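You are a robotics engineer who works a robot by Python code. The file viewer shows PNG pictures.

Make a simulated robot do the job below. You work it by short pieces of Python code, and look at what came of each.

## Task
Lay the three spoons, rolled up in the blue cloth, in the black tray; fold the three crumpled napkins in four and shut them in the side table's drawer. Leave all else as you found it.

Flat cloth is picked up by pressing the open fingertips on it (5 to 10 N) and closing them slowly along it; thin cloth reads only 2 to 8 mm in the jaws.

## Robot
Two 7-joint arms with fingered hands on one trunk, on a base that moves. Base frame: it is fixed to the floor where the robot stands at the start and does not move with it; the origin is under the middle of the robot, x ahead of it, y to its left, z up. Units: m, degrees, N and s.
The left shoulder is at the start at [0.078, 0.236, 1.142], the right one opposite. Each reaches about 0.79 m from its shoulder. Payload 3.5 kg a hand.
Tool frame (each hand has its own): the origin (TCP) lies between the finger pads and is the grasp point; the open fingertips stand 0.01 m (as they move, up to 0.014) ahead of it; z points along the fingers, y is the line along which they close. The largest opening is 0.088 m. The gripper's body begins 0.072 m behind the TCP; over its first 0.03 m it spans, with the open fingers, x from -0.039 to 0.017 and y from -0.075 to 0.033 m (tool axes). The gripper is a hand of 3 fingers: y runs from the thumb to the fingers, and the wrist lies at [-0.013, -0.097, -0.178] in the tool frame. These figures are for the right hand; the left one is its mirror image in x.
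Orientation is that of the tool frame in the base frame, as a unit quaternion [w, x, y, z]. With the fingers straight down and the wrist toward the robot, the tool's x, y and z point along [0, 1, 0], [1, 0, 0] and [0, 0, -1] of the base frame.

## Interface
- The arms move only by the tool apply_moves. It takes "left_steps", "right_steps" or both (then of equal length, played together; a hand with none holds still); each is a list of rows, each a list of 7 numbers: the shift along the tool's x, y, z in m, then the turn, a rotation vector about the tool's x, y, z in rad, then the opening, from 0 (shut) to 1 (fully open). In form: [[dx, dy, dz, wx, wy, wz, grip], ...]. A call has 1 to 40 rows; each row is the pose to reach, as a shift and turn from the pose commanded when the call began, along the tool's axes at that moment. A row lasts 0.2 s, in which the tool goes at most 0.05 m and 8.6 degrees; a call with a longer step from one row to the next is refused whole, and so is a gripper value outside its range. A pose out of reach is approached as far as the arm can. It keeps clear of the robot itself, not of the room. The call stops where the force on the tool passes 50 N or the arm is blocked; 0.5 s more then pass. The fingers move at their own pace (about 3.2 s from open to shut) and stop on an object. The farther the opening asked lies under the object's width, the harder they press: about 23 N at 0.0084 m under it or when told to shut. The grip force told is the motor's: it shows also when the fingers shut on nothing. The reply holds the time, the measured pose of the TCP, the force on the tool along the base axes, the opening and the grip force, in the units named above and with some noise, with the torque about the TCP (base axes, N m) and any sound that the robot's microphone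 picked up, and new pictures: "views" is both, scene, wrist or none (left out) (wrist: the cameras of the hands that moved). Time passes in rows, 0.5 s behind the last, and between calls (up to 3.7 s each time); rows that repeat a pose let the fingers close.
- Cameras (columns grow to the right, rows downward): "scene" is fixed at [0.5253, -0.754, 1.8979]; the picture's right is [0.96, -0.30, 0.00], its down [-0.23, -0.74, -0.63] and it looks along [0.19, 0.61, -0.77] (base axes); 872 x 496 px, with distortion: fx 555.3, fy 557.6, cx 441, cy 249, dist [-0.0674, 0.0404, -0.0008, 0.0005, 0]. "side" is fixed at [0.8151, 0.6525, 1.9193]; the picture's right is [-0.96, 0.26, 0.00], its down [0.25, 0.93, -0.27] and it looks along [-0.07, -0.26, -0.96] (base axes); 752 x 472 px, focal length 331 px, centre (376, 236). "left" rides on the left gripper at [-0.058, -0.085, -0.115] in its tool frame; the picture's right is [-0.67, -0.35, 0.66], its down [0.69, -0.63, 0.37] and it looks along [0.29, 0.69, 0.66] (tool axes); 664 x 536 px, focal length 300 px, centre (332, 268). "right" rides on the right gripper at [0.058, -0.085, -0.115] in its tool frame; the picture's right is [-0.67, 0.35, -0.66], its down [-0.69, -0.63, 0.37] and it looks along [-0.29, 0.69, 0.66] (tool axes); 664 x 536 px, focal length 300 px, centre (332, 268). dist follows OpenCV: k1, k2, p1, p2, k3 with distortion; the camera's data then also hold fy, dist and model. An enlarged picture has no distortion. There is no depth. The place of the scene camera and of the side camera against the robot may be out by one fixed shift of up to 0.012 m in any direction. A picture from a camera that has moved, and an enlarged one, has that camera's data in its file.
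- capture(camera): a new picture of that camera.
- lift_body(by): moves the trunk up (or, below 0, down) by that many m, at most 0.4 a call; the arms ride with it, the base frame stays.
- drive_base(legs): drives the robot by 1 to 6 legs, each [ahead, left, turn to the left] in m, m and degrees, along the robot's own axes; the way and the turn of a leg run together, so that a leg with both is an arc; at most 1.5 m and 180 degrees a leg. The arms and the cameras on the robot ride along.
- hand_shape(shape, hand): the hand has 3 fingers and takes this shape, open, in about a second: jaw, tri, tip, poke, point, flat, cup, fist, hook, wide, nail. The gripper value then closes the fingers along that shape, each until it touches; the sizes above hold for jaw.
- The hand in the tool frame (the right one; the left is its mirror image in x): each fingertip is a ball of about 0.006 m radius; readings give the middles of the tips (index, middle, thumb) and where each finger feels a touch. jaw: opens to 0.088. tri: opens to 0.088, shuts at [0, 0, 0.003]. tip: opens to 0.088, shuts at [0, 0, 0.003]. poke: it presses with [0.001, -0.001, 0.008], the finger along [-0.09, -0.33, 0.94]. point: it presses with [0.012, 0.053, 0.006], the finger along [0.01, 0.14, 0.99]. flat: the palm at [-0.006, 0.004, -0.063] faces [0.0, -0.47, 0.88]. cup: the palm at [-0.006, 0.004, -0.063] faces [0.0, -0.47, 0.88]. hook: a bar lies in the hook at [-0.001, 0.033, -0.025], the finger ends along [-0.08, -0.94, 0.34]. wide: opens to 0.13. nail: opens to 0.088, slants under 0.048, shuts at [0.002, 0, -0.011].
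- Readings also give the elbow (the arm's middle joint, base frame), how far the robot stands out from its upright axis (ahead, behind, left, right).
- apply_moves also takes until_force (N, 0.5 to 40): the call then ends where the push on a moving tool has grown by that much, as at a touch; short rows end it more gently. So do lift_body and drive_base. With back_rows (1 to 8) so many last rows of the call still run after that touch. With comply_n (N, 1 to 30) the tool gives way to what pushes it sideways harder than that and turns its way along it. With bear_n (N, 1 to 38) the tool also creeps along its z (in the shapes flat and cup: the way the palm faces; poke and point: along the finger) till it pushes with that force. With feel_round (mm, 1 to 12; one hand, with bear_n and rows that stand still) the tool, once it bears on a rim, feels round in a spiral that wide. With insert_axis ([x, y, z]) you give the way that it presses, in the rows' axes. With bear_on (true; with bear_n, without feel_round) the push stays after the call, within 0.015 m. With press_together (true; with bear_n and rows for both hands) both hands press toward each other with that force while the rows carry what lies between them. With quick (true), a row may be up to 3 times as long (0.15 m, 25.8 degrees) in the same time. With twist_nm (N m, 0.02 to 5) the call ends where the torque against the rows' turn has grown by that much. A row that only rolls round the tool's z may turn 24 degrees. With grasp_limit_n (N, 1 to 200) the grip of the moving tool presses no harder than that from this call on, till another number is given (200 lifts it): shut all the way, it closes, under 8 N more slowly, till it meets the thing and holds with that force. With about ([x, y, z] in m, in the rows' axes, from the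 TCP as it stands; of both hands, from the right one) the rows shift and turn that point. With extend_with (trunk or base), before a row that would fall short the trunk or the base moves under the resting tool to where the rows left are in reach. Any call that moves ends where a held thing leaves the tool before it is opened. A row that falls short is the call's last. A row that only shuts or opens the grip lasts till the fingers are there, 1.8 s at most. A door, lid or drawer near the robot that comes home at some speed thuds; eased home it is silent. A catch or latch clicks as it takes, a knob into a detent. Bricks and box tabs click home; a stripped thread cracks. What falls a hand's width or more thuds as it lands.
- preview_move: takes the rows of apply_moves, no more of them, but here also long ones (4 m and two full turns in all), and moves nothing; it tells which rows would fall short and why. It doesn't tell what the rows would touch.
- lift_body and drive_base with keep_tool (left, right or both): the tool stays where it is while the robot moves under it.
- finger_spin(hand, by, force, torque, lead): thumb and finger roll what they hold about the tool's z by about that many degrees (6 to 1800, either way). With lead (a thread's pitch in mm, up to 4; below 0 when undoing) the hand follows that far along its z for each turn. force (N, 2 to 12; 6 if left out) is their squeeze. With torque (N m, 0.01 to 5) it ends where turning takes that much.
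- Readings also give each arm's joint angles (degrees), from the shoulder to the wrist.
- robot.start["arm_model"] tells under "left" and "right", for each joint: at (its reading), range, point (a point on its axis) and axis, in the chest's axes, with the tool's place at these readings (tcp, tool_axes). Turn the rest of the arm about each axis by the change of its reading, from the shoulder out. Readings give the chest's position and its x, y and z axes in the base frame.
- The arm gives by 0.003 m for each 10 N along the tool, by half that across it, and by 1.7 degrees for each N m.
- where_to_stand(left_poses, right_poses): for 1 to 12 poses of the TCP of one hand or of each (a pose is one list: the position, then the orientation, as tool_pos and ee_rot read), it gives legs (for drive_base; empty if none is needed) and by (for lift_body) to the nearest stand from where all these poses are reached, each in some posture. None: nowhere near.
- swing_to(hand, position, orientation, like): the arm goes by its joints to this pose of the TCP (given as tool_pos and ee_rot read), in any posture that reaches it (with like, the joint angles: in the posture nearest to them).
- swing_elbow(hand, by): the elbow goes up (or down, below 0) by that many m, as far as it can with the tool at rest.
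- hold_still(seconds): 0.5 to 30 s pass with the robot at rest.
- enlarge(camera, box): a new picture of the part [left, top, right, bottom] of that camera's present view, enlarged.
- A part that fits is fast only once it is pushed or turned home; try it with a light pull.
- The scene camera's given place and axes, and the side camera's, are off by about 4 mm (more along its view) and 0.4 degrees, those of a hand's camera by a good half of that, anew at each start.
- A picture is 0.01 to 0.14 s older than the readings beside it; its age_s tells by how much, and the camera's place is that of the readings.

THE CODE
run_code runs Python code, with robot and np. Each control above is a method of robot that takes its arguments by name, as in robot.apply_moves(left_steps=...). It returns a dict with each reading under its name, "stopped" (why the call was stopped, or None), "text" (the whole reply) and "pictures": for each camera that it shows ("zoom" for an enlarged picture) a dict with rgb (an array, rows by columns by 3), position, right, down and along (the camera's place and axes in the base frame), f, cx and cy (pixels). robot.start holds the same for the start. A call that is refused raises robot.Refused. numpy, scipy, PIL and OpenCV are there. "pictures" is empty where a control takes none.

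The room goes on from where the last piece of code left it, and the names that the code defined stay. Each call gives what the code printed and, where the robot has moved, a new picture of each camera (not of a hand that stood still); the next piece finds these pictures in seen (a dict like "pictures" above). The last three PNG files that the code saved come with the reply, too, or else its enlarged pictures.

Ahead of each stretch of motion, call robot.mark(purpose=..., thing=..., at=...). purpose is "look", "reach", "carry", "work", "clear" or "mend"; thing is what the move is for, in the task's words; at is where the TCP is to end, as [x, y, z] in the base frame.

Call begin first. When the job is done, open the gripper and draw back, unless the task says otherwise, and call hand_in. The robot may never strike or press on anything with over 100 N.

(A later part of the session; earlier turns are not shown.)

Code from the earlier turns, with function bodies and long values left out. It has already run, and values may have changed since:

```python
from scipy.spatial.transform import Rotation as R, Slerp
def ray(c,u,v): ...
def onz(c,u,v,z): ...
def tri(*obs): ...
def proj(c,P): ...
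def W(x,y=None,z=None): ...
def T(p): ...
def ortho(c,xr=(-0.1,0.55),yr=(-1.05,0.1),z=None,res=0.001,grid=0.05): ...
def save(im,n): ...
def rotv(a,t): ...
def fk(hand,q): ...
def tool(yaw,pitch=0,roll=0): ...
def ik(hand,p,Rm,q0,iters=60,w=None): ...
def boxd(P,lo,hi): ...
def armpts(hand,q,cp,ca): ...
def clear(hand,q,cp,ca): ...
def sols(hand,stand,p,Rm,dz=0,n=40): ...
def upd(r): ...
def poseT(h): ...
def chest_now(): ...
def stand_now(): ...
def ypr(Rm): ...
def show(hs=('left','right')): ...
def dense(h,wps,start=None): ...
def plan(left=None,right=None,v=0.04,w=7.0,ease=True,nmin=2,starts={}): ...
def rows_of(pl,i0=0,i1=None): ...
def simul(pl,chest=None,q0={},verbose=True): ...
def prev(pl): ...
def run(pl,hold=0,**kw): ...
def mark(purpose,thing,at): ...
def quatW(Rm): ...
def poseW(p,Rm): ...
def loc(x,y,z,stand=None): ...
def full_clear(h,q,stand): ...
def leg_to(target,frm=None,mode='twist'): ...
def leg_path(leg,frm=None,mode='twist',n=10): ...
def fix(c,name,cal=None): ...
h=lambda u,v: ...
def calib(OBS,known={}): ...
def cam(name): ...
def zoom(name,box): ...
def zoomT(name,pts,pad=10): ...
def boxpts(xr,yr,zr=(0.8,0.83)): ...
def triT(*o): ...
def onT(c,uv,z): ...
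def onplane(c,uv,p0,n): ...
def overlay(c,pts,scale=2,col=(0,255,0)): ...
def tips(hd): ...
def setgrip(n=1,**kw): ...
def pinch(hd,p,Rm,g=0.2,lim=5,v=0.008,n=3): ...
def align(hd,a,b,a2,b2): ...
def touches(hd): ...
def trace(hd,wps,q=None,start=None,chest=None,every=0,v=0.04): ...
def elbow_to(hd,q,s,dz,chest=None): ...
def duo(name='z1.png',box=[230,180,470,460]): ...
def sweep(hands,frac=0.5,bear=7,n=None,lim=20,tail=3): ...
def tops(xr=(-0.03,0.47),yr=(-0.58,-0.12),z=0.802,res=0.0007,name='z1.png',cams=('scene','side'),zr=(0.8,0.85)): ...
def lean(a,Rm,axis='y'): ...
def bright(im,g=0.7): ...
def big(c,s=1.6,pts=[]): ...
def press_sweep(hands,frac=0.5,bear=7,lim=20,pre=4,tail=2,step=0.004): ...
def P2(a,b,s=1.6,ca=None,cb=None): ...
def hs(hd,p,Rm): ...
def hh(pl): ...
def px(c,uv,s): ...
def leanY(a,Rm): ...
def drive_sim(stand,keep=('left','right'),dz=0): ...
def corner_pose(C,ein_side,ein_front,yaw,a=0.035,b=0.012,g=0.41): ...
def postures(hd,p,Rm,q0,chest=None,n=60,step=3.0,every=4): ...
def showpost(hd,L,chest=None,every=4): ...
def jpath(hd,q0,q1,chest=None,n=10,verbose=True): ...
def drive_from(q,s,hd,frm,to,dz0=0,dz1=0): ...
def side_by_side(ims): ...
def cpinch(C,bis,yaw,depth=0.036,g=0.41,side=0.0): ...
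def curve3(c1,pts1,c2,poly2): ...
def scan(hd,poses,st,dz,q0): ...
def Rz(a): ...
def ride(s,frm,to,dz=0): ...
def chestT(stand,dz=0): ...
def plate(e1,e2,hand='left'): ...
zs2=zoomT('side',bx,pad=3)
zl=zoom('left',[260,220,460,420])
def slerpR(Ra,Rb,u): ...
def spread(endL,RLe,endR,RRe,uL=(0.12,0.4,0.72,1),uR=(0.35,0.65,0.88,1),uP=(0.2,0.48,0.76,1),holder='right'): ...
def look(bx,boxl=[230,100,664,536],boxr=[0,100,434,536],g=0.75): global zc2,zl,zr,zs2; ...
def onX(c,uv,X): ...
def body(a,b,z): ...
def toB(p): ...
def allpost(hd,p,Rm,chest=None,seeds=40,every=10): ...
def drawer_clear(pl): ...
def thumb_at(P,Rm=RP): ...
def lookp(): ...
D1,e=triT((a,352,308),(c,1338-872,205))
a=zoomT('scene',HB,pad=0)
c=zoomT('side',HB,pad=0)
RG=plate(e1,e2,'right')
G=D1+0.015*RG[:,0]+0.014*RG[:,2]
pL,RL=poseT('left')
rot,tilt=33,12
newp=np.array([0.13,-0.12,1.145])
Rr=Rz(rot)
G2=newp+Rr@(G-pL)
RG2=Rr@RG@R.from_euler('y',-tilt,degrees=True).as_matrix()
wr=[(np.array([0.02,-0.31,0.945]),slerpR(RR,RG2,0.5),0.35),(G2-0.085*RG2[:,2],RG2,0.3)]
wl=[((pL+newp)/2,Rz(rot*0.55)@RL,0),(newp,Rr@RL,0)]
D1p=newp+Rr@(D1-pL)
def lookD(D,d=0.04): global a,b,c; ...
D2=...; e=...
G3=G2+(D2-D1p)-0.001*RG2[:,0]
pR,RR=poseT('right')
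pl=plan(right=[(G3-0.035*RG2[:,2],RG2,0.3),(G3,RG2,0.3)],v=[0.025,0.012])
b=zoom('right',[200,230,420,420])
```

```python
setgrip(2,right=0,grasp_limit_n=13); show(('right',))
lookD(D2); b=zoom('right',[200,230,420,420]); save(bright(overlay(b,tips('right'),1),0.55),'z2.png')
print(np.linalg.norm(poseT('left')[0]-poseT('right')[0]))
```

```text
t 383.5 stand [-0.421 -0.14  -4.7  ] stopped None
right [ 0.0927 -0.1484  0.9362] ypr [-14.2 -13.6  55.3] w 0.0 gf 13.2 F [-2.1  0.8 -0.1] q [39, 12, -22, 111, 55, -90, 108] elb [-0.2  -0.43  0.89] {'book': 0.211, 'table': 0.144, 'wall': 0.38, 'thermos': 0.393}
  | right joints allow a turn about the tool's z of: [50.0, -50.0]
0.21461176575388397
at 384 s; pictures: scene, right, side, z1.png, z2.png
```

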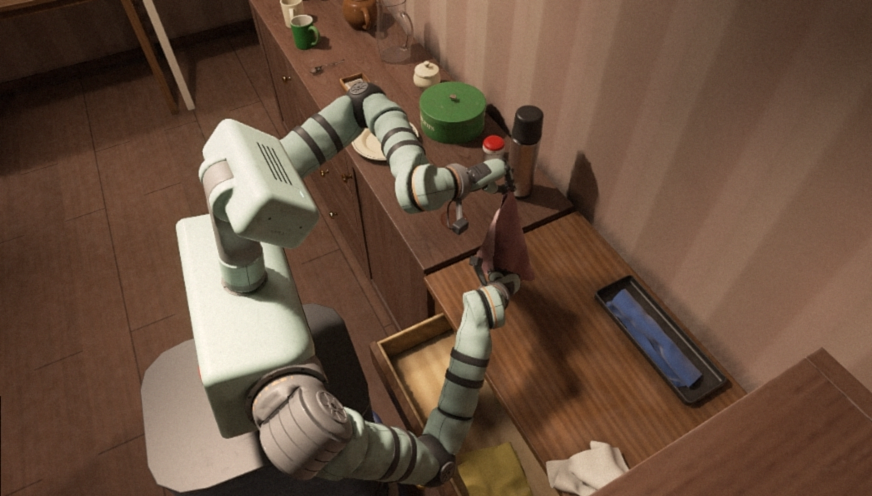

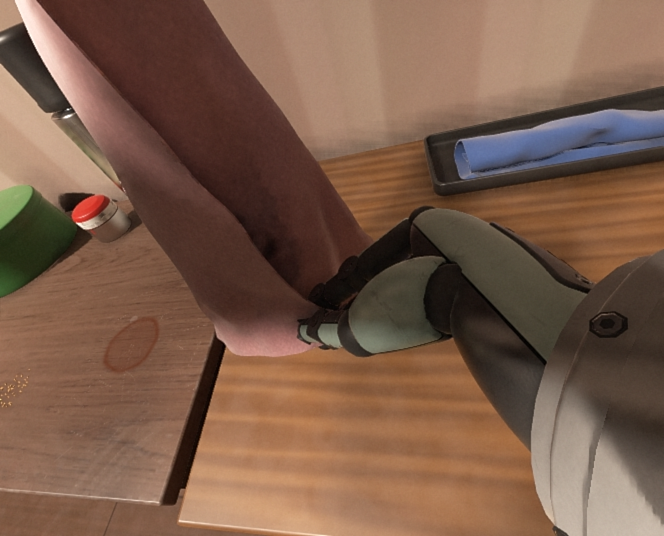

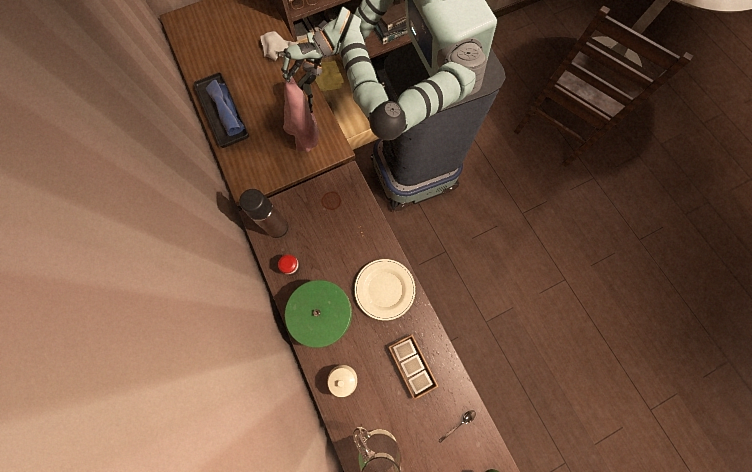

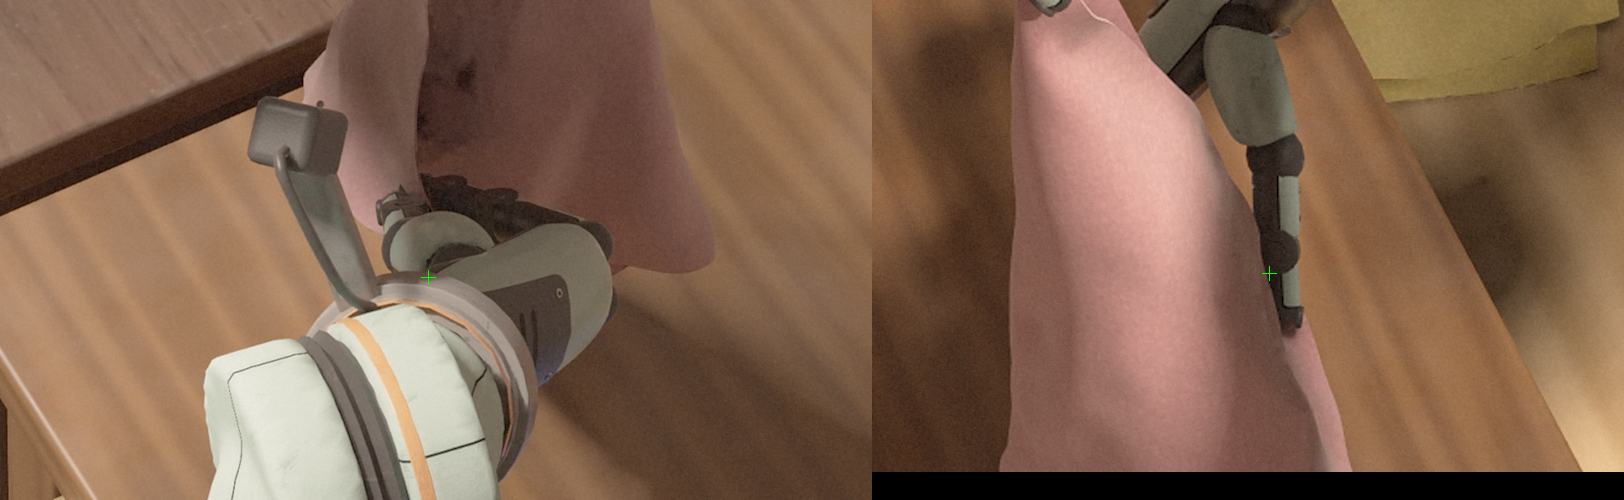

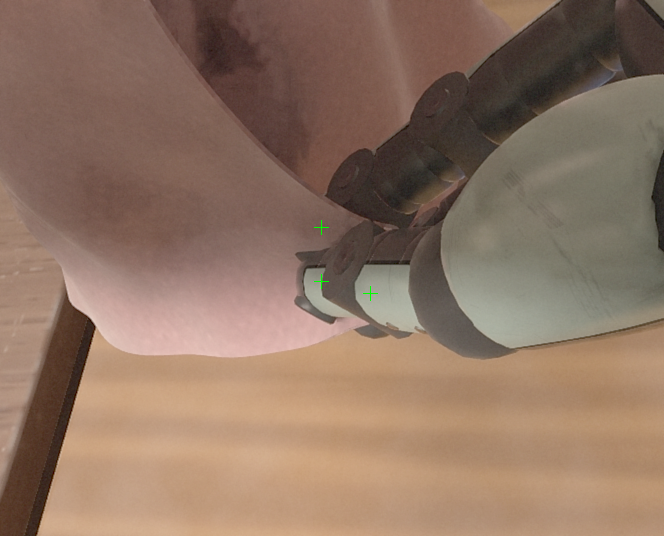

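```python
eL=np.array([0.075,-0.075,1.085]); eR=np.array([0.075,-0.287,1.085])
wl,wr=spread(eL,tool(-5,30),eR,tool(15,28),uL=(0.25,0.5,0.75,1),uR=(0.25,0.5,0.76,1),uP=(0.25,0.5,0.76,1),holder='left')
for i,dz in enumerate((0.012,0.02,0.015,0)):
    wl[i]=(wl[i][0]+[0,0,dz],)+wl[i][1:]; wr[i]=(wr[i][0]+[0,0,dz],)+wr[i][1:]
print([w[0].round(3) for w in wl],[w[0].round(3) for w in wr])
pl=plan(left=wl,right=wr,v=0.03); simul(pl); hh(pl); print(np.linalg.norm(pl['left'][0]-pl['right'][0],axis=1).round(3))
trace('right',wr,every=3); trace('left',wl,every=3)
```

```text
[array([ 0.117, -0.108,  1.142]), array([ 0.103, -0.097,  1.135]), array([ 0.088, -0.086,  1.115]), array([ 0.075, -0.075,  1.085])] [array([ 0.083, -0.21 ,  0.957]), array([ 0.078, -0.258,  0.997]), array([ 0.076, -0.286,  1.044]), array([ 0.075, -0.287,  1.085])]
left rows 12 bad [] {'book': 0.482, 'table': 0.298, 'wall': 0.384, 'thermos': 0.342} q end [  92.   59.  -65.  136.   73. -120.  133.] elb [-0.06  0.24  1.18] max dq 2.0
right rows 12 bad [] {'book': 0.09, 'table': 0.142, 'wall': 0.377, 'thermos': 0.392} q end [  56.   41.  -20.  132.   67. -109.   76.] elb [-0.15 -0.55  1.  ] max dq 4.0
hand-hand 0.076 lowest body {'left': 1.075, 'right': 0.926}
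[0.215 0.214 0.214 0.214 0.214 0.214 0.213 0.214 0.214 0.212 0.21  0.211 0.212]
    0 [ 39.  13. -22. 110.  55. -89. 107.] [-0.2  -0.42  0.89] 0.21
    3 [ 40.  21. -21. 118.  59. -94. 100.] [-0.2  -0.47  0.9 ] 0.165
    6 [  43.   32.  -18.  125.   64. -100.   92.] [-0.19 -0.52  0.93] 0.118
    9 [  50.   39.  -17.  129.   67. -105.   83.] [-0.17 -0.54  0.97] 0.093
    12 [  56.   41.  -20.  132.   67. -109.   76.] [-0.15 -0.55  1.  ] 0.09
right book 0.09 elbow-table 0.145 bad 0 q [  56.   41.  -20.  132.   67. -109.   76.] elb [-0.15 -0.55  1.  ]
    0 [ 101.   47.  -67.  119.   73. -128.  136.] [-0.04  0.17  1.2 ] 0.482
    3 [  94.   58.  -64.  135.   75. -121.  133.] [-0.06  0.23  1.19] 0.537
left book 0.482 elbow-table 0.331 bad 0 q [  92.   59.  -65.  136.   73. -120.  133.] elb [-0.06  0.24  1.18]
at 384 s; pictures: none, as the robot has not moved
```

```python
mark('work','pink napkin',eR)
run(pl); show()
SB=boxpts((0.03,0.15),(-0.32,-0.04),(0.82,1.1))
look(SB,boxl=[250,150,664,536],boxr=[0,150,414,536],g=0.65)
```

```text
t 387.1 stand [-0.421 -0.14  -4.7  ] stopped None
left [ 0.0746 -0.0769  1.0847] ypr [-4.5 29.7 -0.6] w 0.0 gf 12.8 F [-1.4 -9.1 -0.9] q [93, 60, -65, 137, 75, -120, 134] elb [-0.07  0.24  1.19] {'book': 0.543, 'table': 0.301, 'wall': 0.434, 'thermos': 0.355}
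right [ 0.0738 -0.2856  1.0853] ypr [15.  28.2 -0.4] w 0.0 gf 12.8 F [ 0.   5.8 -3. ] q [57, 42, -20, 133, 68, -110, 78] elb [-0.15 -0.55  1.01] {'book': 0.089, 'table': 0.195, 'wall': 0.399, 'thermos': 0.503}
  | left joints allow a turn about the tool's z of: [330.0, -20.0]
  | right joints allow a turn about the tool's z of: [30.0, -300.0]
at 388 s; pictures: scene, right, left, side, z1.png, z2.png
```

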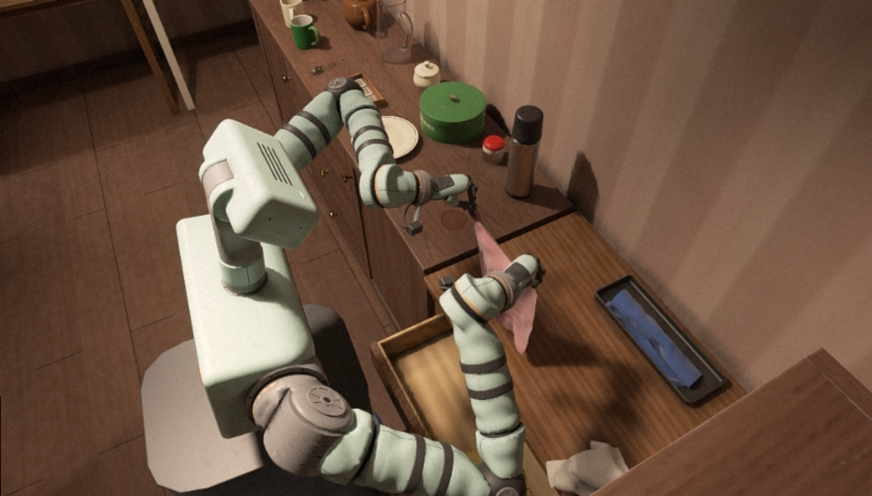

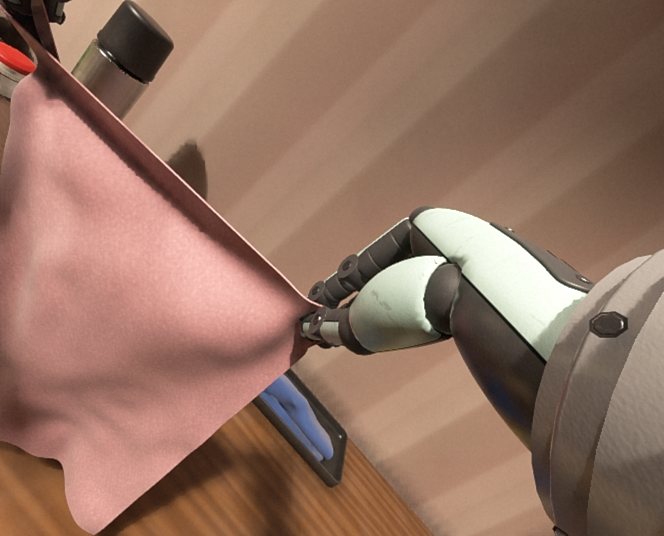

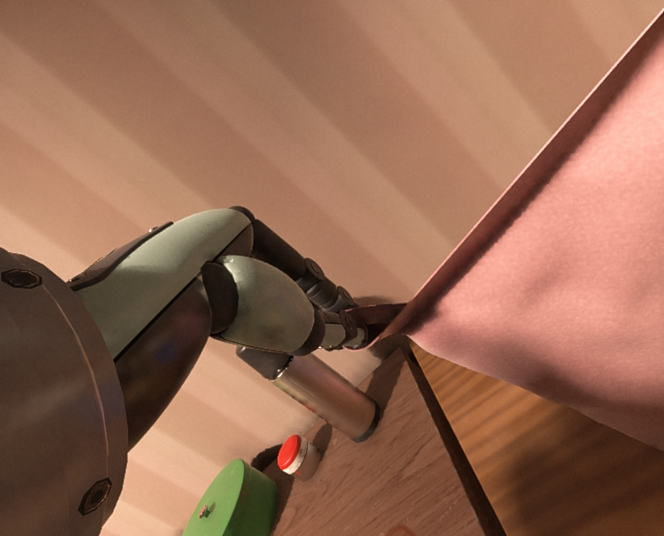

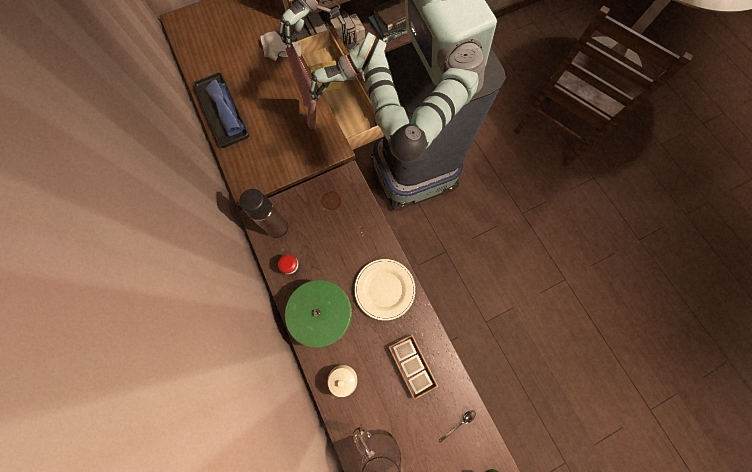

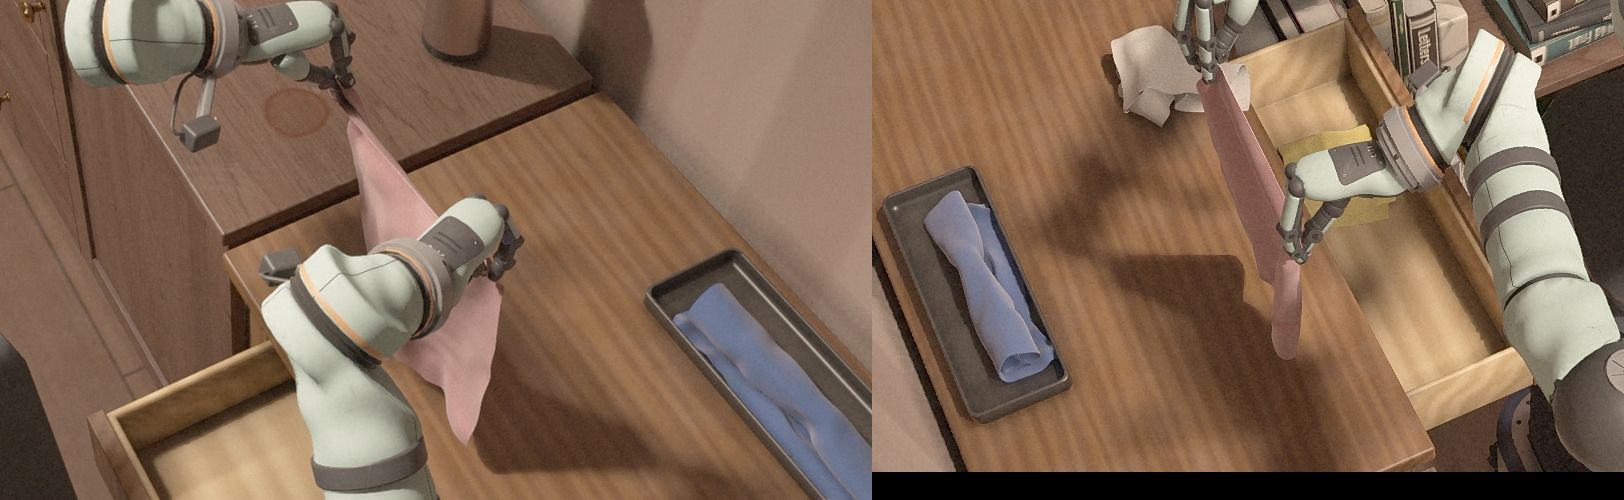

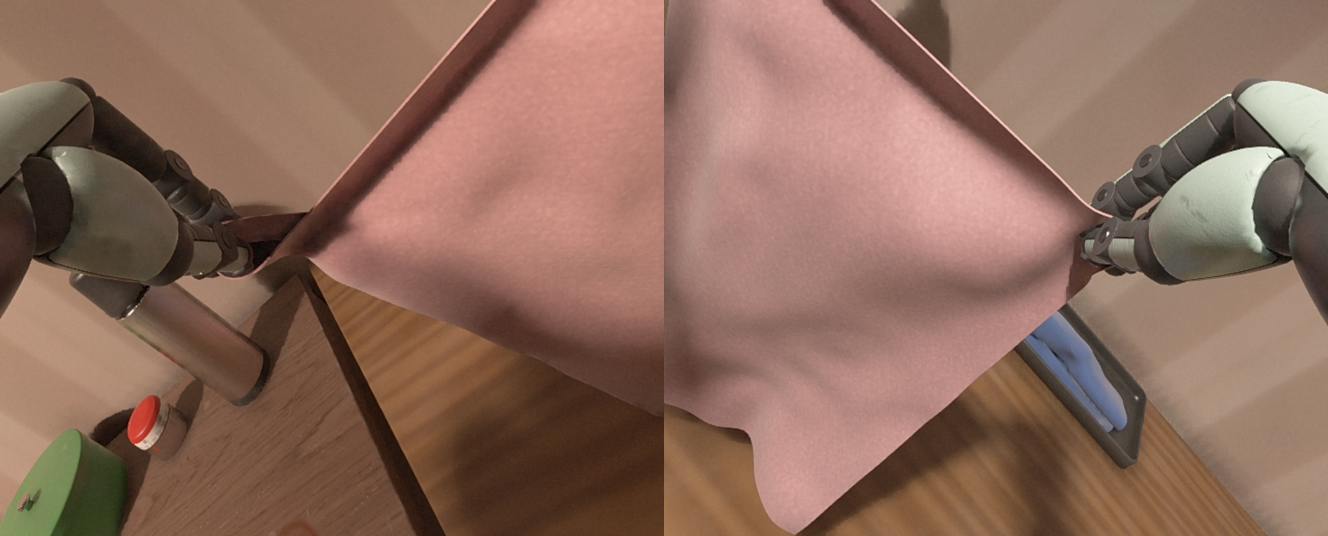

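```python
HB=boxpts((0.04,0.13),(-0.2,-0.05),(0.83,1.09))
a=zoomT('scene',HB,pad=0); c=zoomT('side',HB,pad=0)
save(side_by_side([bright(a['rgb'],0.7),bright(c['rgb'],0.6)]),'z1.png')
b=zoom('left',[300,250,520,430]); b2=zoom('right',[0,0,300,536])
save(side_by_side([bright(b['rgb'],0.6),bright(b2['rgb'],0.8)]),'z2.png')
```

```text
at 388 s; pictures: z1.png, z2.png
```

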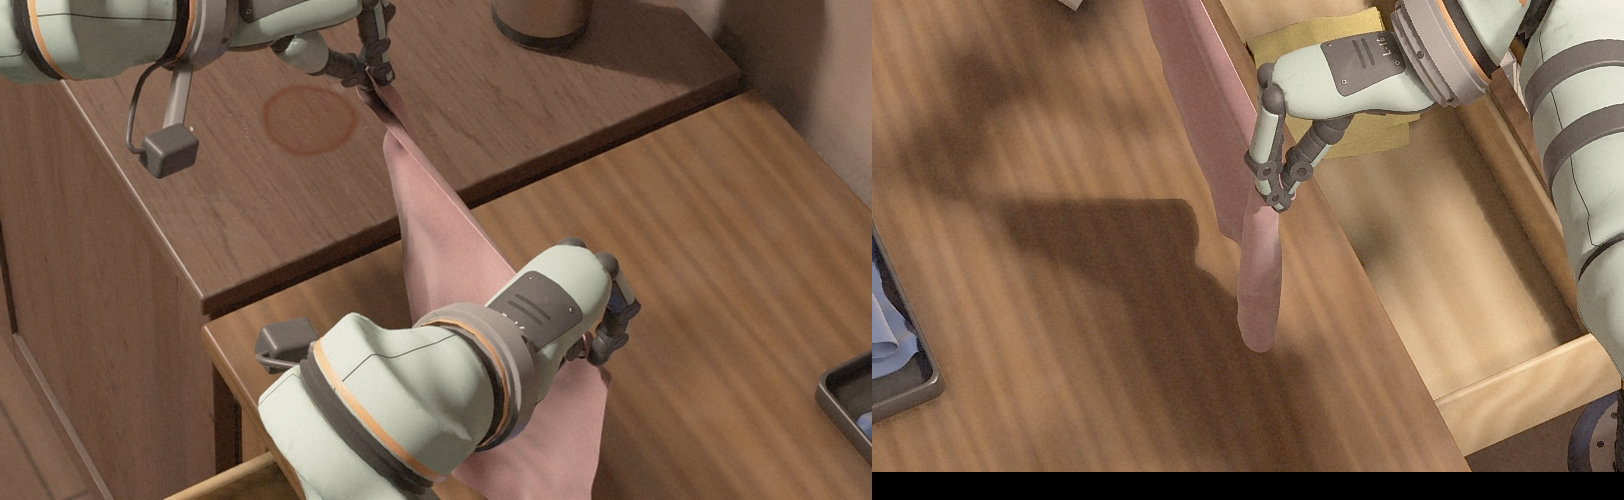

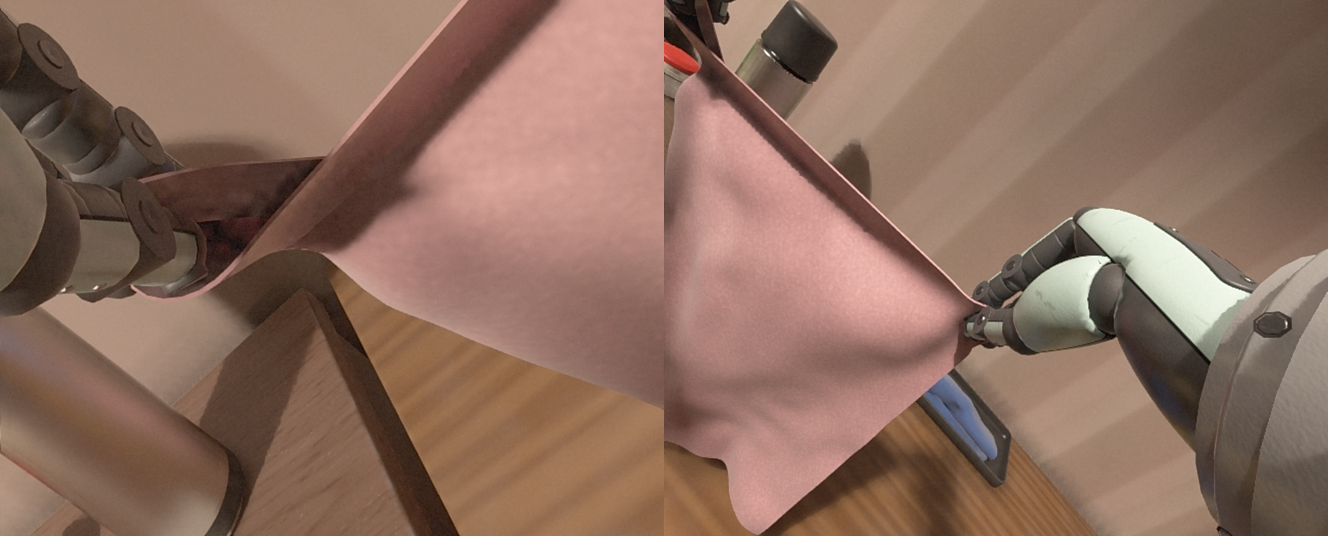

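```python
pL,RL=poseT('left')
def ori(zdir,ang):
    """tool z along zdir; ang=0: fingers on the far side (+X); ang>0: counter-clockwise seen from behind the hand"""
    z=np.array(zdir,float); z/=np.linalg.norm(z); y=np.array([1.,0,0]); y-=z*(y@z); y/=np.linalg.norm(y)
    y=R.from_rotvec(-z*np.radians(ang)).apply(y); return np.c_[np.cross(y,z),y,z]
for zd in ([0.2,-0.6,-0.77],[0.0,-0.7,-0.7],[0.3,-0.8,-0.5],[0,-0.3,-0.95],[-0.3,-0.5,-0.8]):
    for P in (pL,np.array([0.1,-0.1,1.06])):
        wl=[(pL*0.7+P*0.3,ori(zd,10),0),(P,ori(zd,60),0),(P,ori(zd,110),0),(P,ori(zd,150),0)]
        print(zd,P.round(2))
        for k in (2,3,4): trace('left',wl[:k])
```

```text
[0.2, -0.6, -0.77] [ 0.07 -0.08  1.08]
left book 0.542 elbow-table 0.317 bad 4 q [ 150.   58. -128.  118.  118.  -58.  170.] elb [-0.15  0.18  1.39]
left book 0.542 elbow-table 0.318 bad 6 q [ 150.   48. -136.   97.  162.  -75.  170.] elb [-0.14  0.13  1.39]
left book 0.178 elbow-table 0.318 bad 12 q [ 168.   23.    9.    4.  120. -115. -170.] elb [-0.26  0.03  1.45]
[0.2, -0.6, -0.77] [ 0.1  -0.1   1.06]
left book 0.542 elbow-table 0.308 bad 4 q [ 146.   51. -128.  112.  116.  -54.  170.] elb [-0.13  0.15  1.38]
left book 0.542 elbow-table 0.309 bad 6 q [ 143.   43. -133.   90.  162.  -75.  170.] elb [-0.11  0.11  1.37]
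left book 0.178 elbow-table 0.309 bad 12 q [ 168.   18.    9.    4.  120. -111. -170.] elb [-0.27 -0.    1.45]
[0.0, -0.7, -0.7] [ 0.07 -0.08  1.08]
left book 0.542 elbow-table 0.313 bad 1 q [103.  68. -70. 113. 123. -94. 170.] elb [-0.09  0.26  1.23]
left book 0.542 elbow-table 0.314 bad 5 q [ 135.   55. -118.   89.  162.  -91.  170.] elb [-0.1   0.18  1.34]
left book 0.208 elbow-table 0.314 bad 11 q [ 168.   34.    9.    4.  111. -102. -170.] elb [-0.26  0.08  1.46]
[0.0, -0.7, -0.7] [ 0.1  -0.1   1.06]
left book 0.542 elbow-table 0.304 bad 1 q [ 97.  60. -67. 107. 118. -96. 170.] elb [-0.07  0.24  1.21]
left book 0.542 elbow-table 0.305 bad 5 q [ 129.   50. -115.   82.  162.  -91.  170.] elb [-0.08  0.15  1.31]
left book 0.192 elbow-table 0.305 bad 10 q [ 168.   39.    3.    4.  104. -102. -170.] elb [-0.26  0.11  1.46]
[0.3, -0.8, -0.5] [ 0.07 -0.08  1.08]
left book 0.542 elbow-table 0.193 bad 6 q [ 147.   68. -130.  127.   94.  -41.  170.] elb [-0.16  0.24  1.36]
left book 0.542 elbow-table 0.196 bad 7 q [ 146.   63. -133.  108.  162.  -53.  170.] elb [-0.15  0.21  1.36]
left book 0.542 elbow-table 0.194 bad 13 q [ 135.   53. -129.   70.  162. -113.  170.] elb [-0.1   0.17  1.34]
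[0.3, -0.8, -0.5] [ 0.1  -0.1   1.06]
left book 0.542 elbow-table 0.131 bad 6 q [103.  69. -80. 122.  93. -73. 170.] elb [-0.09  0.26  1.23]
left book 0.542 elbow-table 0.12 bad 6 q [ 139.   57. -129.  102.  162.  -51.  170.] elb [-0.12  0.19  1.35]
left book 0.542 elbow-table 0.119 bad 13 q [ 123.   57. -114.   80.  162.  -87.  170.] elb [-0.08  0.2   1.29]
[0, -0.3, -0.95] [ 0.07 -0.08  1.08]
left book 0.534 elbow-table 0.334 bad 0 q [ 133.   52. -104.  103.  135. -102.  170.] elb [-0.1   0.16  1.34]
left book 0.235 elbow-table 0.334 bad 5 q [ 155.  -17. -145.   27.  162. -162.  170.] elb [-0.21 -0.16  1.28]
left book 0.257 elbow-table 0.11 bad 10 q [ 168.   24.   -7.    4.   88.  -95. -170.] elb [-0.26  0.02  1.45]
[0, -0.3, -0.95] [ 0.1  -0.1   1.06]
left book 0.52 elbow-table 0.334 bad 0 q [ 127.   47. -100.   96.  132. -103.  170.] elb [-0.07  0.14  1.31]
left book 0.47 elbow-table 0.163 bad 5 q [  37.  -21. -125.    4.  152. -162.   72.] elb [-0.27 -0.05  0.88]
left book 0.216 elbow-table 0.108 bad 10 q [ 168.    7.   -4.    4.   99.  -97. -170.] elb [-0.28 -0.06  1.42]
[-0.3, -0.5, -0.8] [ 0.07 -0.08  1.08]
left book 0.542 elbow-table 0.327 bad 0 q [ 110.   57.  -77.   95.  145. -114.  160.] elb [-0.07  0.21  1.25]
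left book 0.229 elbow-table 0.205 bad 6 q [ 168.  -21.  -38.    4.  162. -162.   93.] elb [-0.31 -0.17  1.32]
left book 0.206 elbow-table 0.327 bad 11 q [ 168.   20.   -0.    4.   96. -103. -170.] elb [-0.27  0.01  1.45]
[-0.3, -0.5, -0.8] [ 0.1  -0.1   1.06]
left book 0.542 elbow-table 0.321 bad 0 q [ 107.   51.  -77.   87.  140. -112.  157.] elb [-0.05  0.18  1.23]
left book 0.178 elbow-table 0.322 bad 5 q [ 168.  -21.   -3.    4.  162. -162. -170.] elb [-0.31 -0.17  1.33]
left book 0.191 elbow-table 0.321 bad 11 q [ 168.   26.    0.    4.   94.  -99. -170.] elb [-0.26  0.04  1.45]
at 388 s; pictures: none, as the robot has not moved
```

```python
pL,RL=poseT('left'); pR,RR=poseT('right')
hR=np.array([0.125,-0.225,1.148]); RRe=tool(5,33)
def arc(ang,L=0.2,az=110): return hR+L*np.array([np.sin(np.radians(ang))*np.cos(np.radians(az)),np.sin(np.radians(ang))*np.sin(np.radians(az)),-np.cos(np.radians(ang))])
Rhs=np.diag([1,-1,1])@RG2@np.diag([-1,1,1]); print(Rhs.round(2),np.linalg.det(Rhs))
wl,wr=spread(arc(28,0.198),slerpR(RL,Rhs,0.75),hR,RRe,uL=(0.2,0.5,0.76,1),uR=(0.25,0.5,0.76,1),uP=(0.25,0.5,0.76,1),holder='right')
pl=plan(left=wl,right=wr,v=0.03); simul(pl); hh(pl); print(np.linalg.norm(pl['left'][0]-pl['right'][0],axis=1).round(3))
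trace('right',wr,every=3); q_,s_=trace('left',wl,every=2); print(wl[-1][0])
trace('left',[(np.array([0.09,-0.195,0.937]),Rhs,0)],q=q_,start=s_)
```

```text
[[-0.33  0.94  0.07]
 [ 0.51  0.24 -0.83]
 [-0.8  -0.23 -0.56]] 0.9999999999999998
left rows 9 bad [] {'book': 0.542, 'table': 0.19, 'wall': 0.384, 'thermos': 0.306} q end [ 69.  54. -59. 124.  56. -80. 145.] elb [-0.08  0.25  1.07] max dq 6.0
right rows 9 bad [] {'book': 0.089, 'table': 0.193, 'wall': 0.384, 'thermos': 0.436} q end [  74.   30.  -29.  117.   59. -121.   90.] elb [-0.09 -0.47  1.06] max dq 3.0
hand-hand 0.072 lowest body {'left': 0.978, 'right': 1.077}
[0.209 0.207 0.206 0.206 0.204 0.203 0.201 0.2   0.199 0.198]
    0 [  56.   42.  -20.  132.   67. -109.   77.] [-0.15 -0.55  1.01] 0.089
    3 [  68.   34.  -27.  123.   62. -118.   86.] [-0.11 -0.5   1.04] 0.139
right book 0.089 elbow-table 0.201 bad 0 q [  74.   30.  -29.  117.   59. -121.   90.] elb [-0.09 -0.47  1.06]
    0 [  93.   59.  -66.  136.   74. -119.  134.] [-0.06  0.24  1.18] 0.542
    2 [  86.   61.  -65.  136.   68. -111.  135.] [-0.07  0.25  1.16] 0.552
    4 [  79.   62.  -63.  134.   62. -100.  138.] [-0.08  0.27  1.13] 0.559
    6 [ 73.  59. -61. 130.  58. -90. 141.] [-0.08  0.27  1.1 ] 0.556
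    8 [ 70.  55. -60. 125.  56. -82. 145.] [-0.08  0.25  1.08] 0.547
left book 0.542 elbow-table 0.231 bad 0 q [ 69.  54. -59. 124.  56. -80. 145.] elb [-0.08  0.25  1.07]
[ 0.0932 -0.1377  0.9732]
left book 0.519 elbow-table 0.18 bad 0 q [ 63.  44. -59. 116.  48. -70. 151.] elb [-0.08  0.22  1.02]
at 388 s; pictures: none, as the robot has not moved
```

```python
mark('mend','pink napkin',wl[-1][0])
run(pl)
pL,RL=poseT('left')
pl=plan(left=[(pL+[0,0.002,0],RL,0.2),(pL+[0,0.012,0.004],slerpR(RL,Rhs,0.4),0.33),(pL+[-0.003,0.035,0.012],Rhs,0.33)],v=[0.001,0.008,0.012],w=4)
run(pl); show()
HB=boxpts((0.04,0.19),(-0.29,-0.12),(0.83,1.06))
look(HB,boxl=[230,100,664,536],boxr=[0,200,414,536],g=0.65)
```

```text
t 394.1 stand [-0.421 -0.14  -4.7  ] stopped None
left [ 0.091  -0.1004  0.9852] ypr [ 14.4 -13.6 -54.8] w 0.0288 gf 0.1 F [-1.5 -1.2 -3.5] q [61, 64, -51, 126, 60, -63, 144] elb [-0.12  0.3   1.08] {'book': 0.613, 'table': 0.196, 'wall': 0.382, 'thermos': 0.277}
right [ 0.1256 -0.2257  1.148 ] ypr [ 5.  32.7  0.2] w 0.0 gf 13.4 F [-1.3 -2.3 -2.4] q [74, 30, -29, 118, 60, -122, 90] elb [-0.09 -0.47  1.06] {'book': 0.17, 'table': 0.209, 'wall': 0.387, 'thermos': 0.438}
  | left joints allow a turn about the tool's z of: [360.0, -40.0]
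at 397 s; pictures: scene, right, left, side, z1.png, z2.png
```

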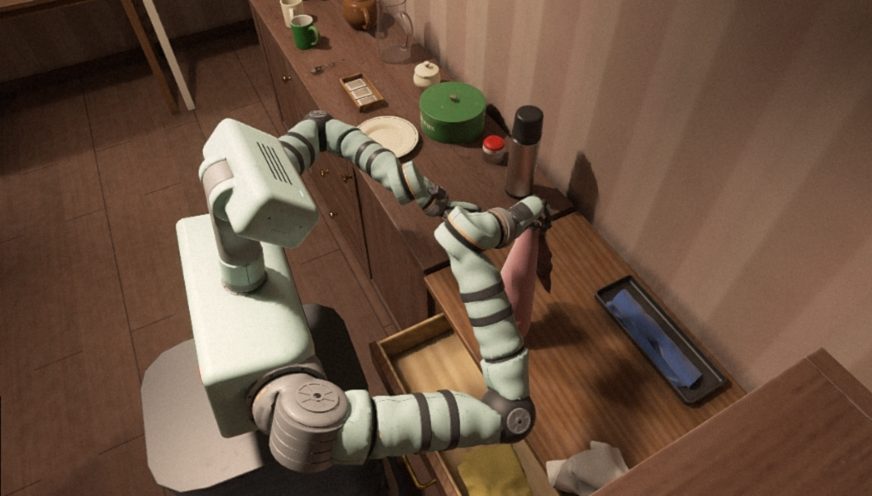

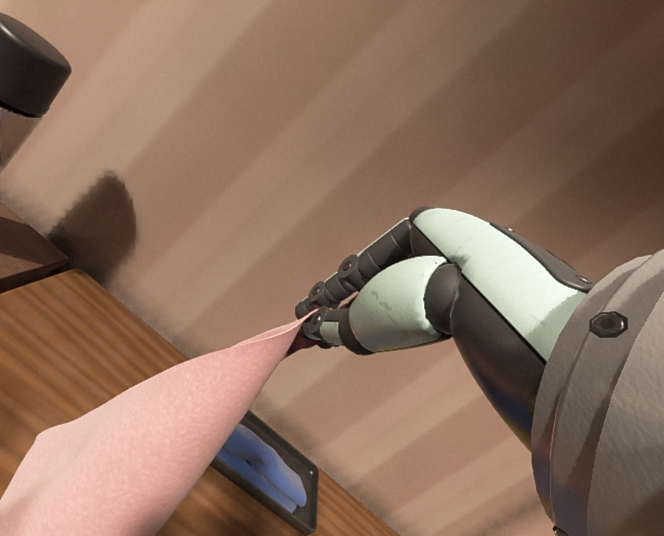

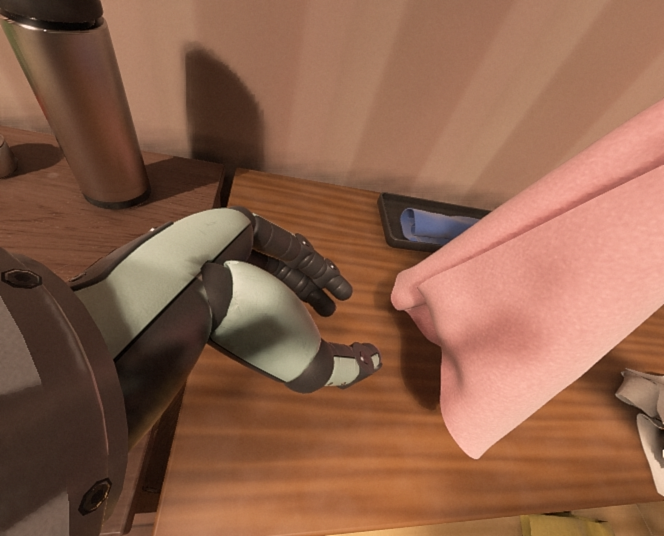

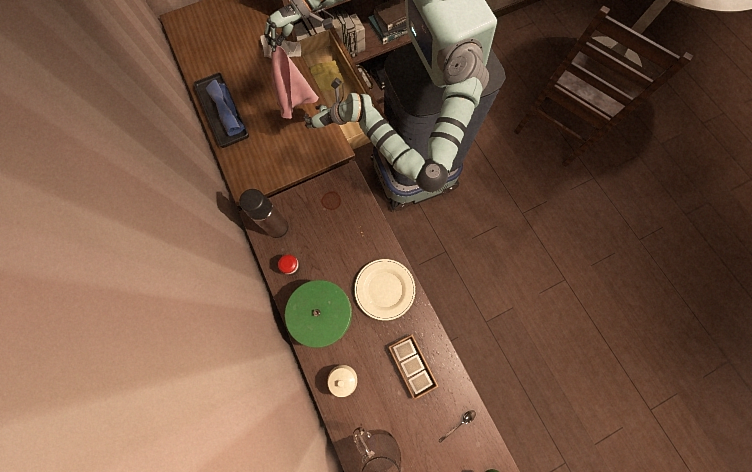

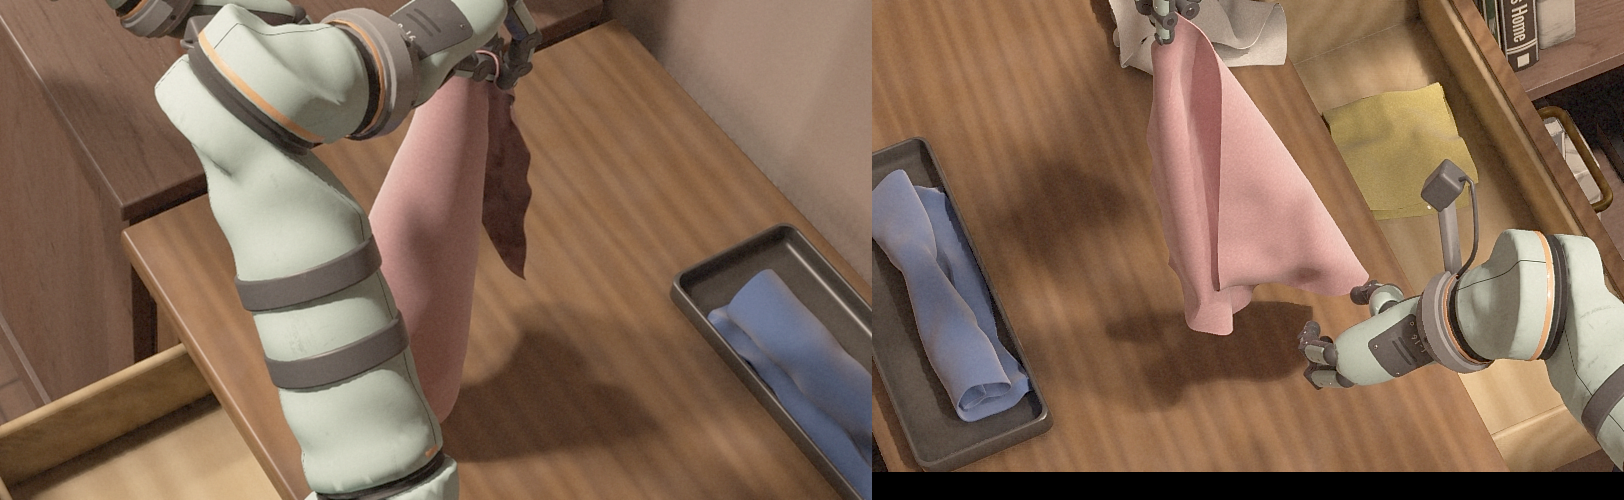

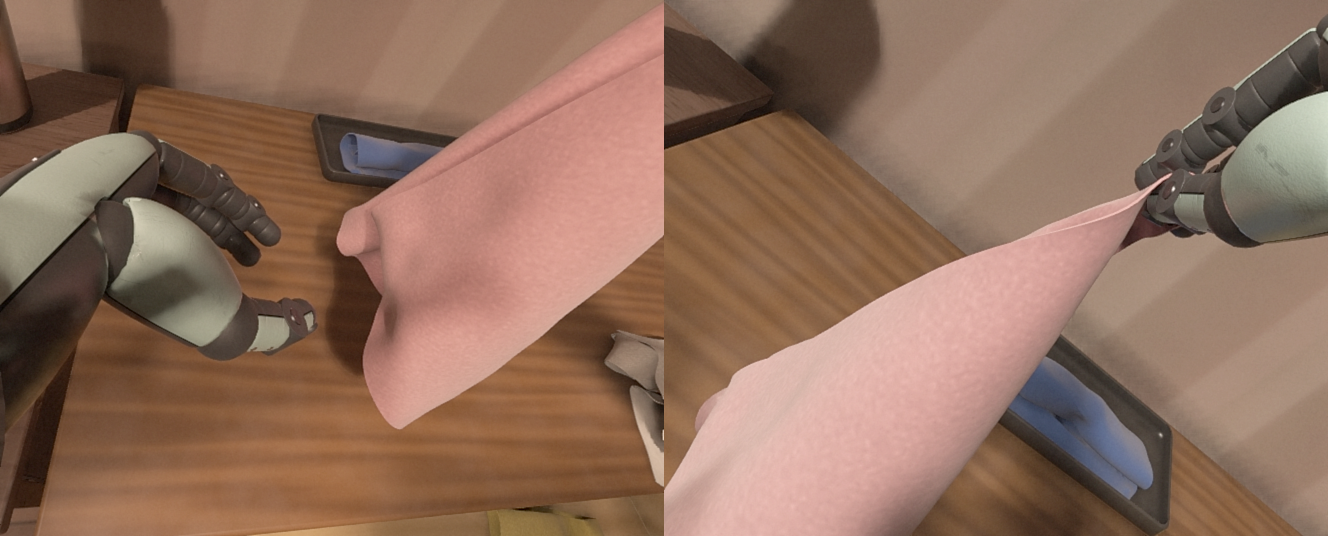

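```python
C0,e=triT((zs2,1220-872,291),(zl,367,207)); print(C0.round(4),e)
HB=boxpts((C0[0]-0.05,C0[0]+0.05),(C0[1]-0.04,C0[1]+0.04),(C0[2]-0.07,C0[2]+0.07))
c=zoomT('side',HB,pad=0); b=zoom('left',[370,200,560,400]); r_=zoom('right',[0,330,260,536]); a=zoomT('scene',HB,pad=0)
save(side_by_side([bright(overlay(c,[C0],1),0.8),bright(overlay(b,[C0],1),0.9)]),'z1.png'); save(side_by_side([bright(overlay(r_,[C0],1),0.9),bright(overlay(a,[C0],1),0.7)]),'z2.png')
```

```text
[ 0.1591 -0.1782  0.9571] [0.0023, 0.0023]
at 398 s; pictures: z1.png, z2.png
```

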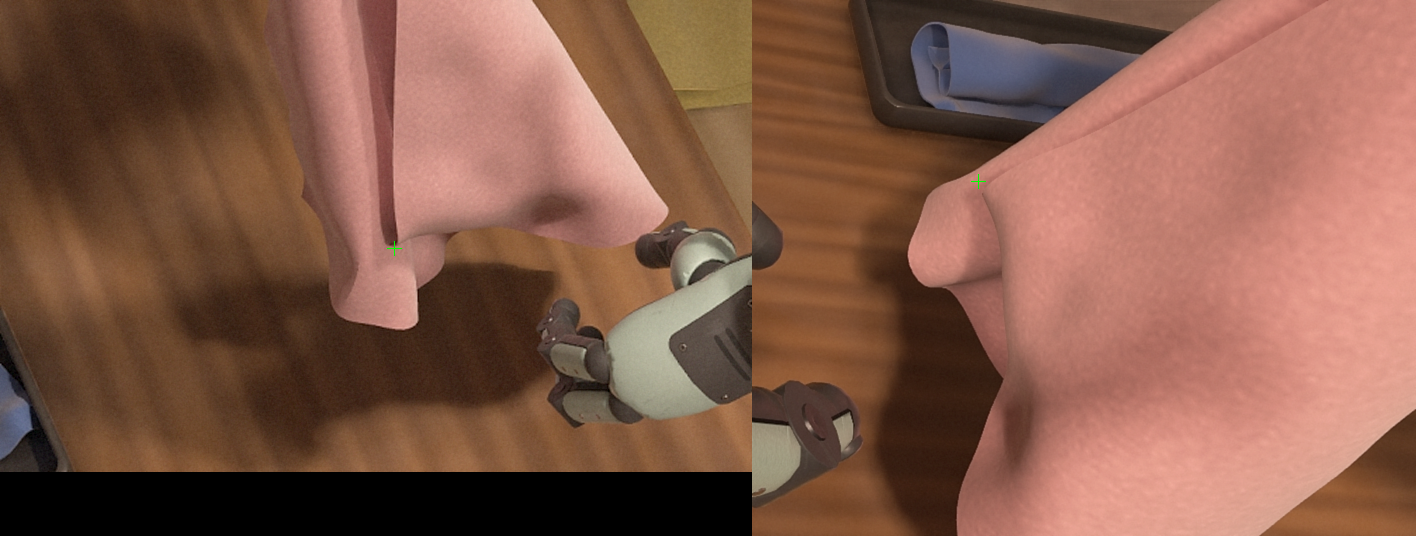

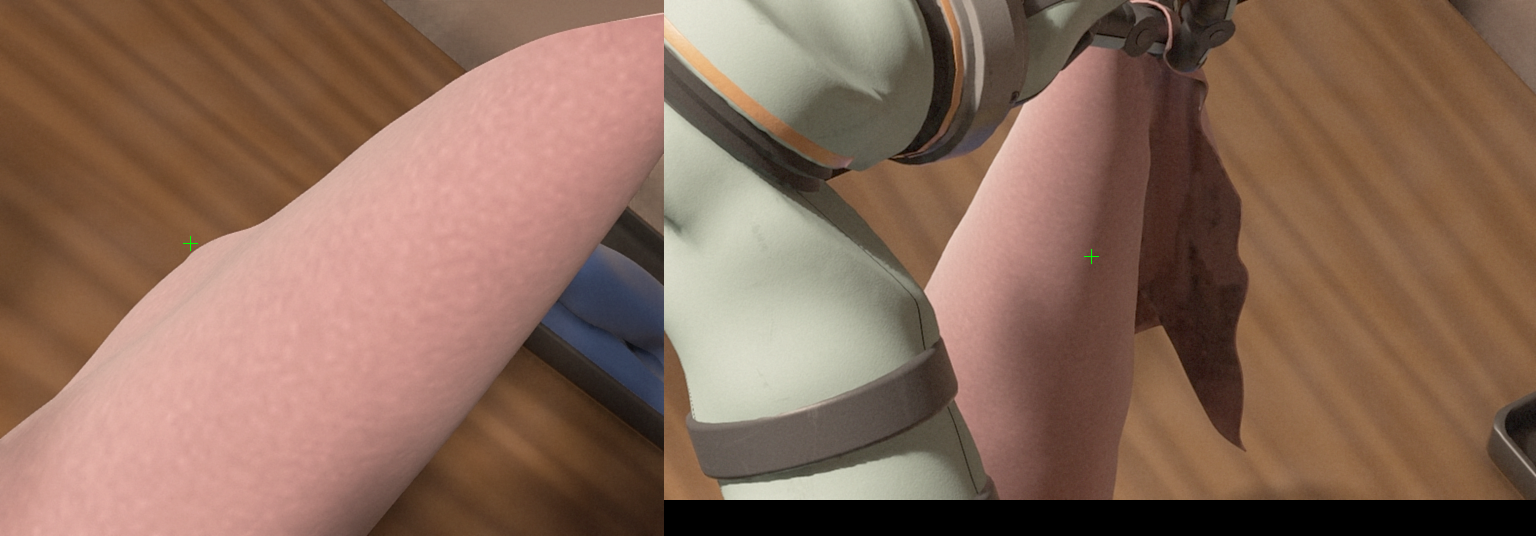

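```python
print('A corner',triT((c,395,246),(b,985-752,186)),triT((c,395,246),(b,985-752,186),(r_,203,243)))
hem=curve3(c,[(420,232),(450,230),(500,233),(550,241),(600,247),(640,242),(667,212)],b,[(233,186),(245,215),(252,270),(258,330),(255,375),(235,430),(212,480),(205,520),(210,560),(240,620),(290,680)]); print(hem.round(3))
for u,v in [((417,325),(925-752,287)),((332,305),(935-752,192)),((390,330),(908-752,255))]: print(triT((c,*u),(b,*v)))
print('E corner',triT((a,1245-664,450),(c,302,197)))
pR,RR=poseT('right')
for yaw,pit,P in ((90,30,pR),(90,20,pR),(100,30,pR+[0.02,0.02,0]),(80,35,pR+[0.02,0.03,0])):
    trace('right',[(P,tool(yaw,pit),0)])
```

```text
A corner (array([ 0.1582, -0.1805,  0.9558]), [0.0005, 0.0005]) (array([ 0.1588, -0.1802,  0.957 ]), [0.0011, 0.0011, 0.0019])
[[ 0.148 -0.171  0.969]
 [ 0.134 -0.189  0.941]
 [ 0.115 -0.194  0.922]
 [ 0.097 -0.183  0.919]
 [ 0.08  -0.172  0.919]
 [ 0.059 -0.194  0.883]
 [ 0.05  -0.165  0.932]]
(array([ 0.1614, -0.1913,  0.8933]), [0.0008, 0.0008])
(array([ 0.1901, -0.1953,  0.9144]), [0.0025, 0.0025])
(array([ 0.1724, -0.1872,  0.8984]), [0.0016, 0.0016])
E corner (array([ 0.1818, -0.2532,  0.9143]), [0.0003, 0.0003])
right book 0.114 elbow-table 0.217 bad 0 q [  79.   33.  -17.   69.  140. -104.  -13.] elb [-0.09 -0.48  1.09]
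right book 0.122 elbow-table 0.217 bad 0 q [  84.   32.  -20.   67.  139. -112.   -7.] elb [-0.08 -0.47  1.12]
right book 0.121 elbow-table 0.217 bad 0 q [  89.   26.  -19.   46.  150. -118.  -21.] elb [-0.07 -0.43  1.13]
right book 0.122 elbow-table 0.217 bad 0 q [ 76.  30. -16.  75. 127. -88. -13.] elb [-0.09 -0.47  1.07]
at 398 s; pictures: none, as the robot has not moved
```

```python
pl=plan(right=[(pR,tool(88,30),0)],w=5.5); simul(pl); hh(pl)
mark('mend','pink napkin',pR)
run(pl); show(('right',))
C1=pR+Rz(83)@(np.array([0.1588,-0.1802,0.956])-pR); print(C1)
def lookC(D,d=0.045,boxl=[330,200,560,420]):
    global a,b,c
    HB=boxpts((D[0]-d,D[0]+d),(D[1]-d,D[1]+d),(D[2]-1.3*d,D[2]+1.3*d))
    a=zoomT('scene',HB,pad=0); c=zoomT('side',HB,pad=0); b=zoom('left',boxl)
    save(side_by_side([bright(overlay(a,[D],1),0.7),bright(overlay(c,[D],1),0.8)]),'z1.png'); save(bright(overlay(b,[D]+tips('left'),2),0.8),'z2.png')
lookC(C1)
```

```text
right rows 17 bad [] {'book': 0.115, 'table': 0.208, 'wall': 0.291, 'thermos': 0.436} q end [  78.   33.  -16.   71.  138. -103.  -11.] elb [-0.09 -0.48  1.09] max dq 8.0
hand-hand 0.11 lowest body {'right': 1.136}
t 402.3 stand [-0.421 -0.14  -4.7  ] stopped None
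right [ 0.1251 -0.2264  1.1476] ypr [87.9 30.1 -0.2] w 0.0 gf 13.2 F [-0.5  0.1 -2.1] q [78, 33, -15, 73, 137, -102, -10] elb [-0.09 -0.48  1.08] {'book': 0.153, 'table': 0.234, 'wall': 0.296, 'thermos': 0.452}
  | right joints allow a turn about the tool's z of: [170.0, -40.0]
[ 0.0845 -0.1872  0.956 ]
at 404 s; pictures: scene, right, side, z1.png, z2.png
```

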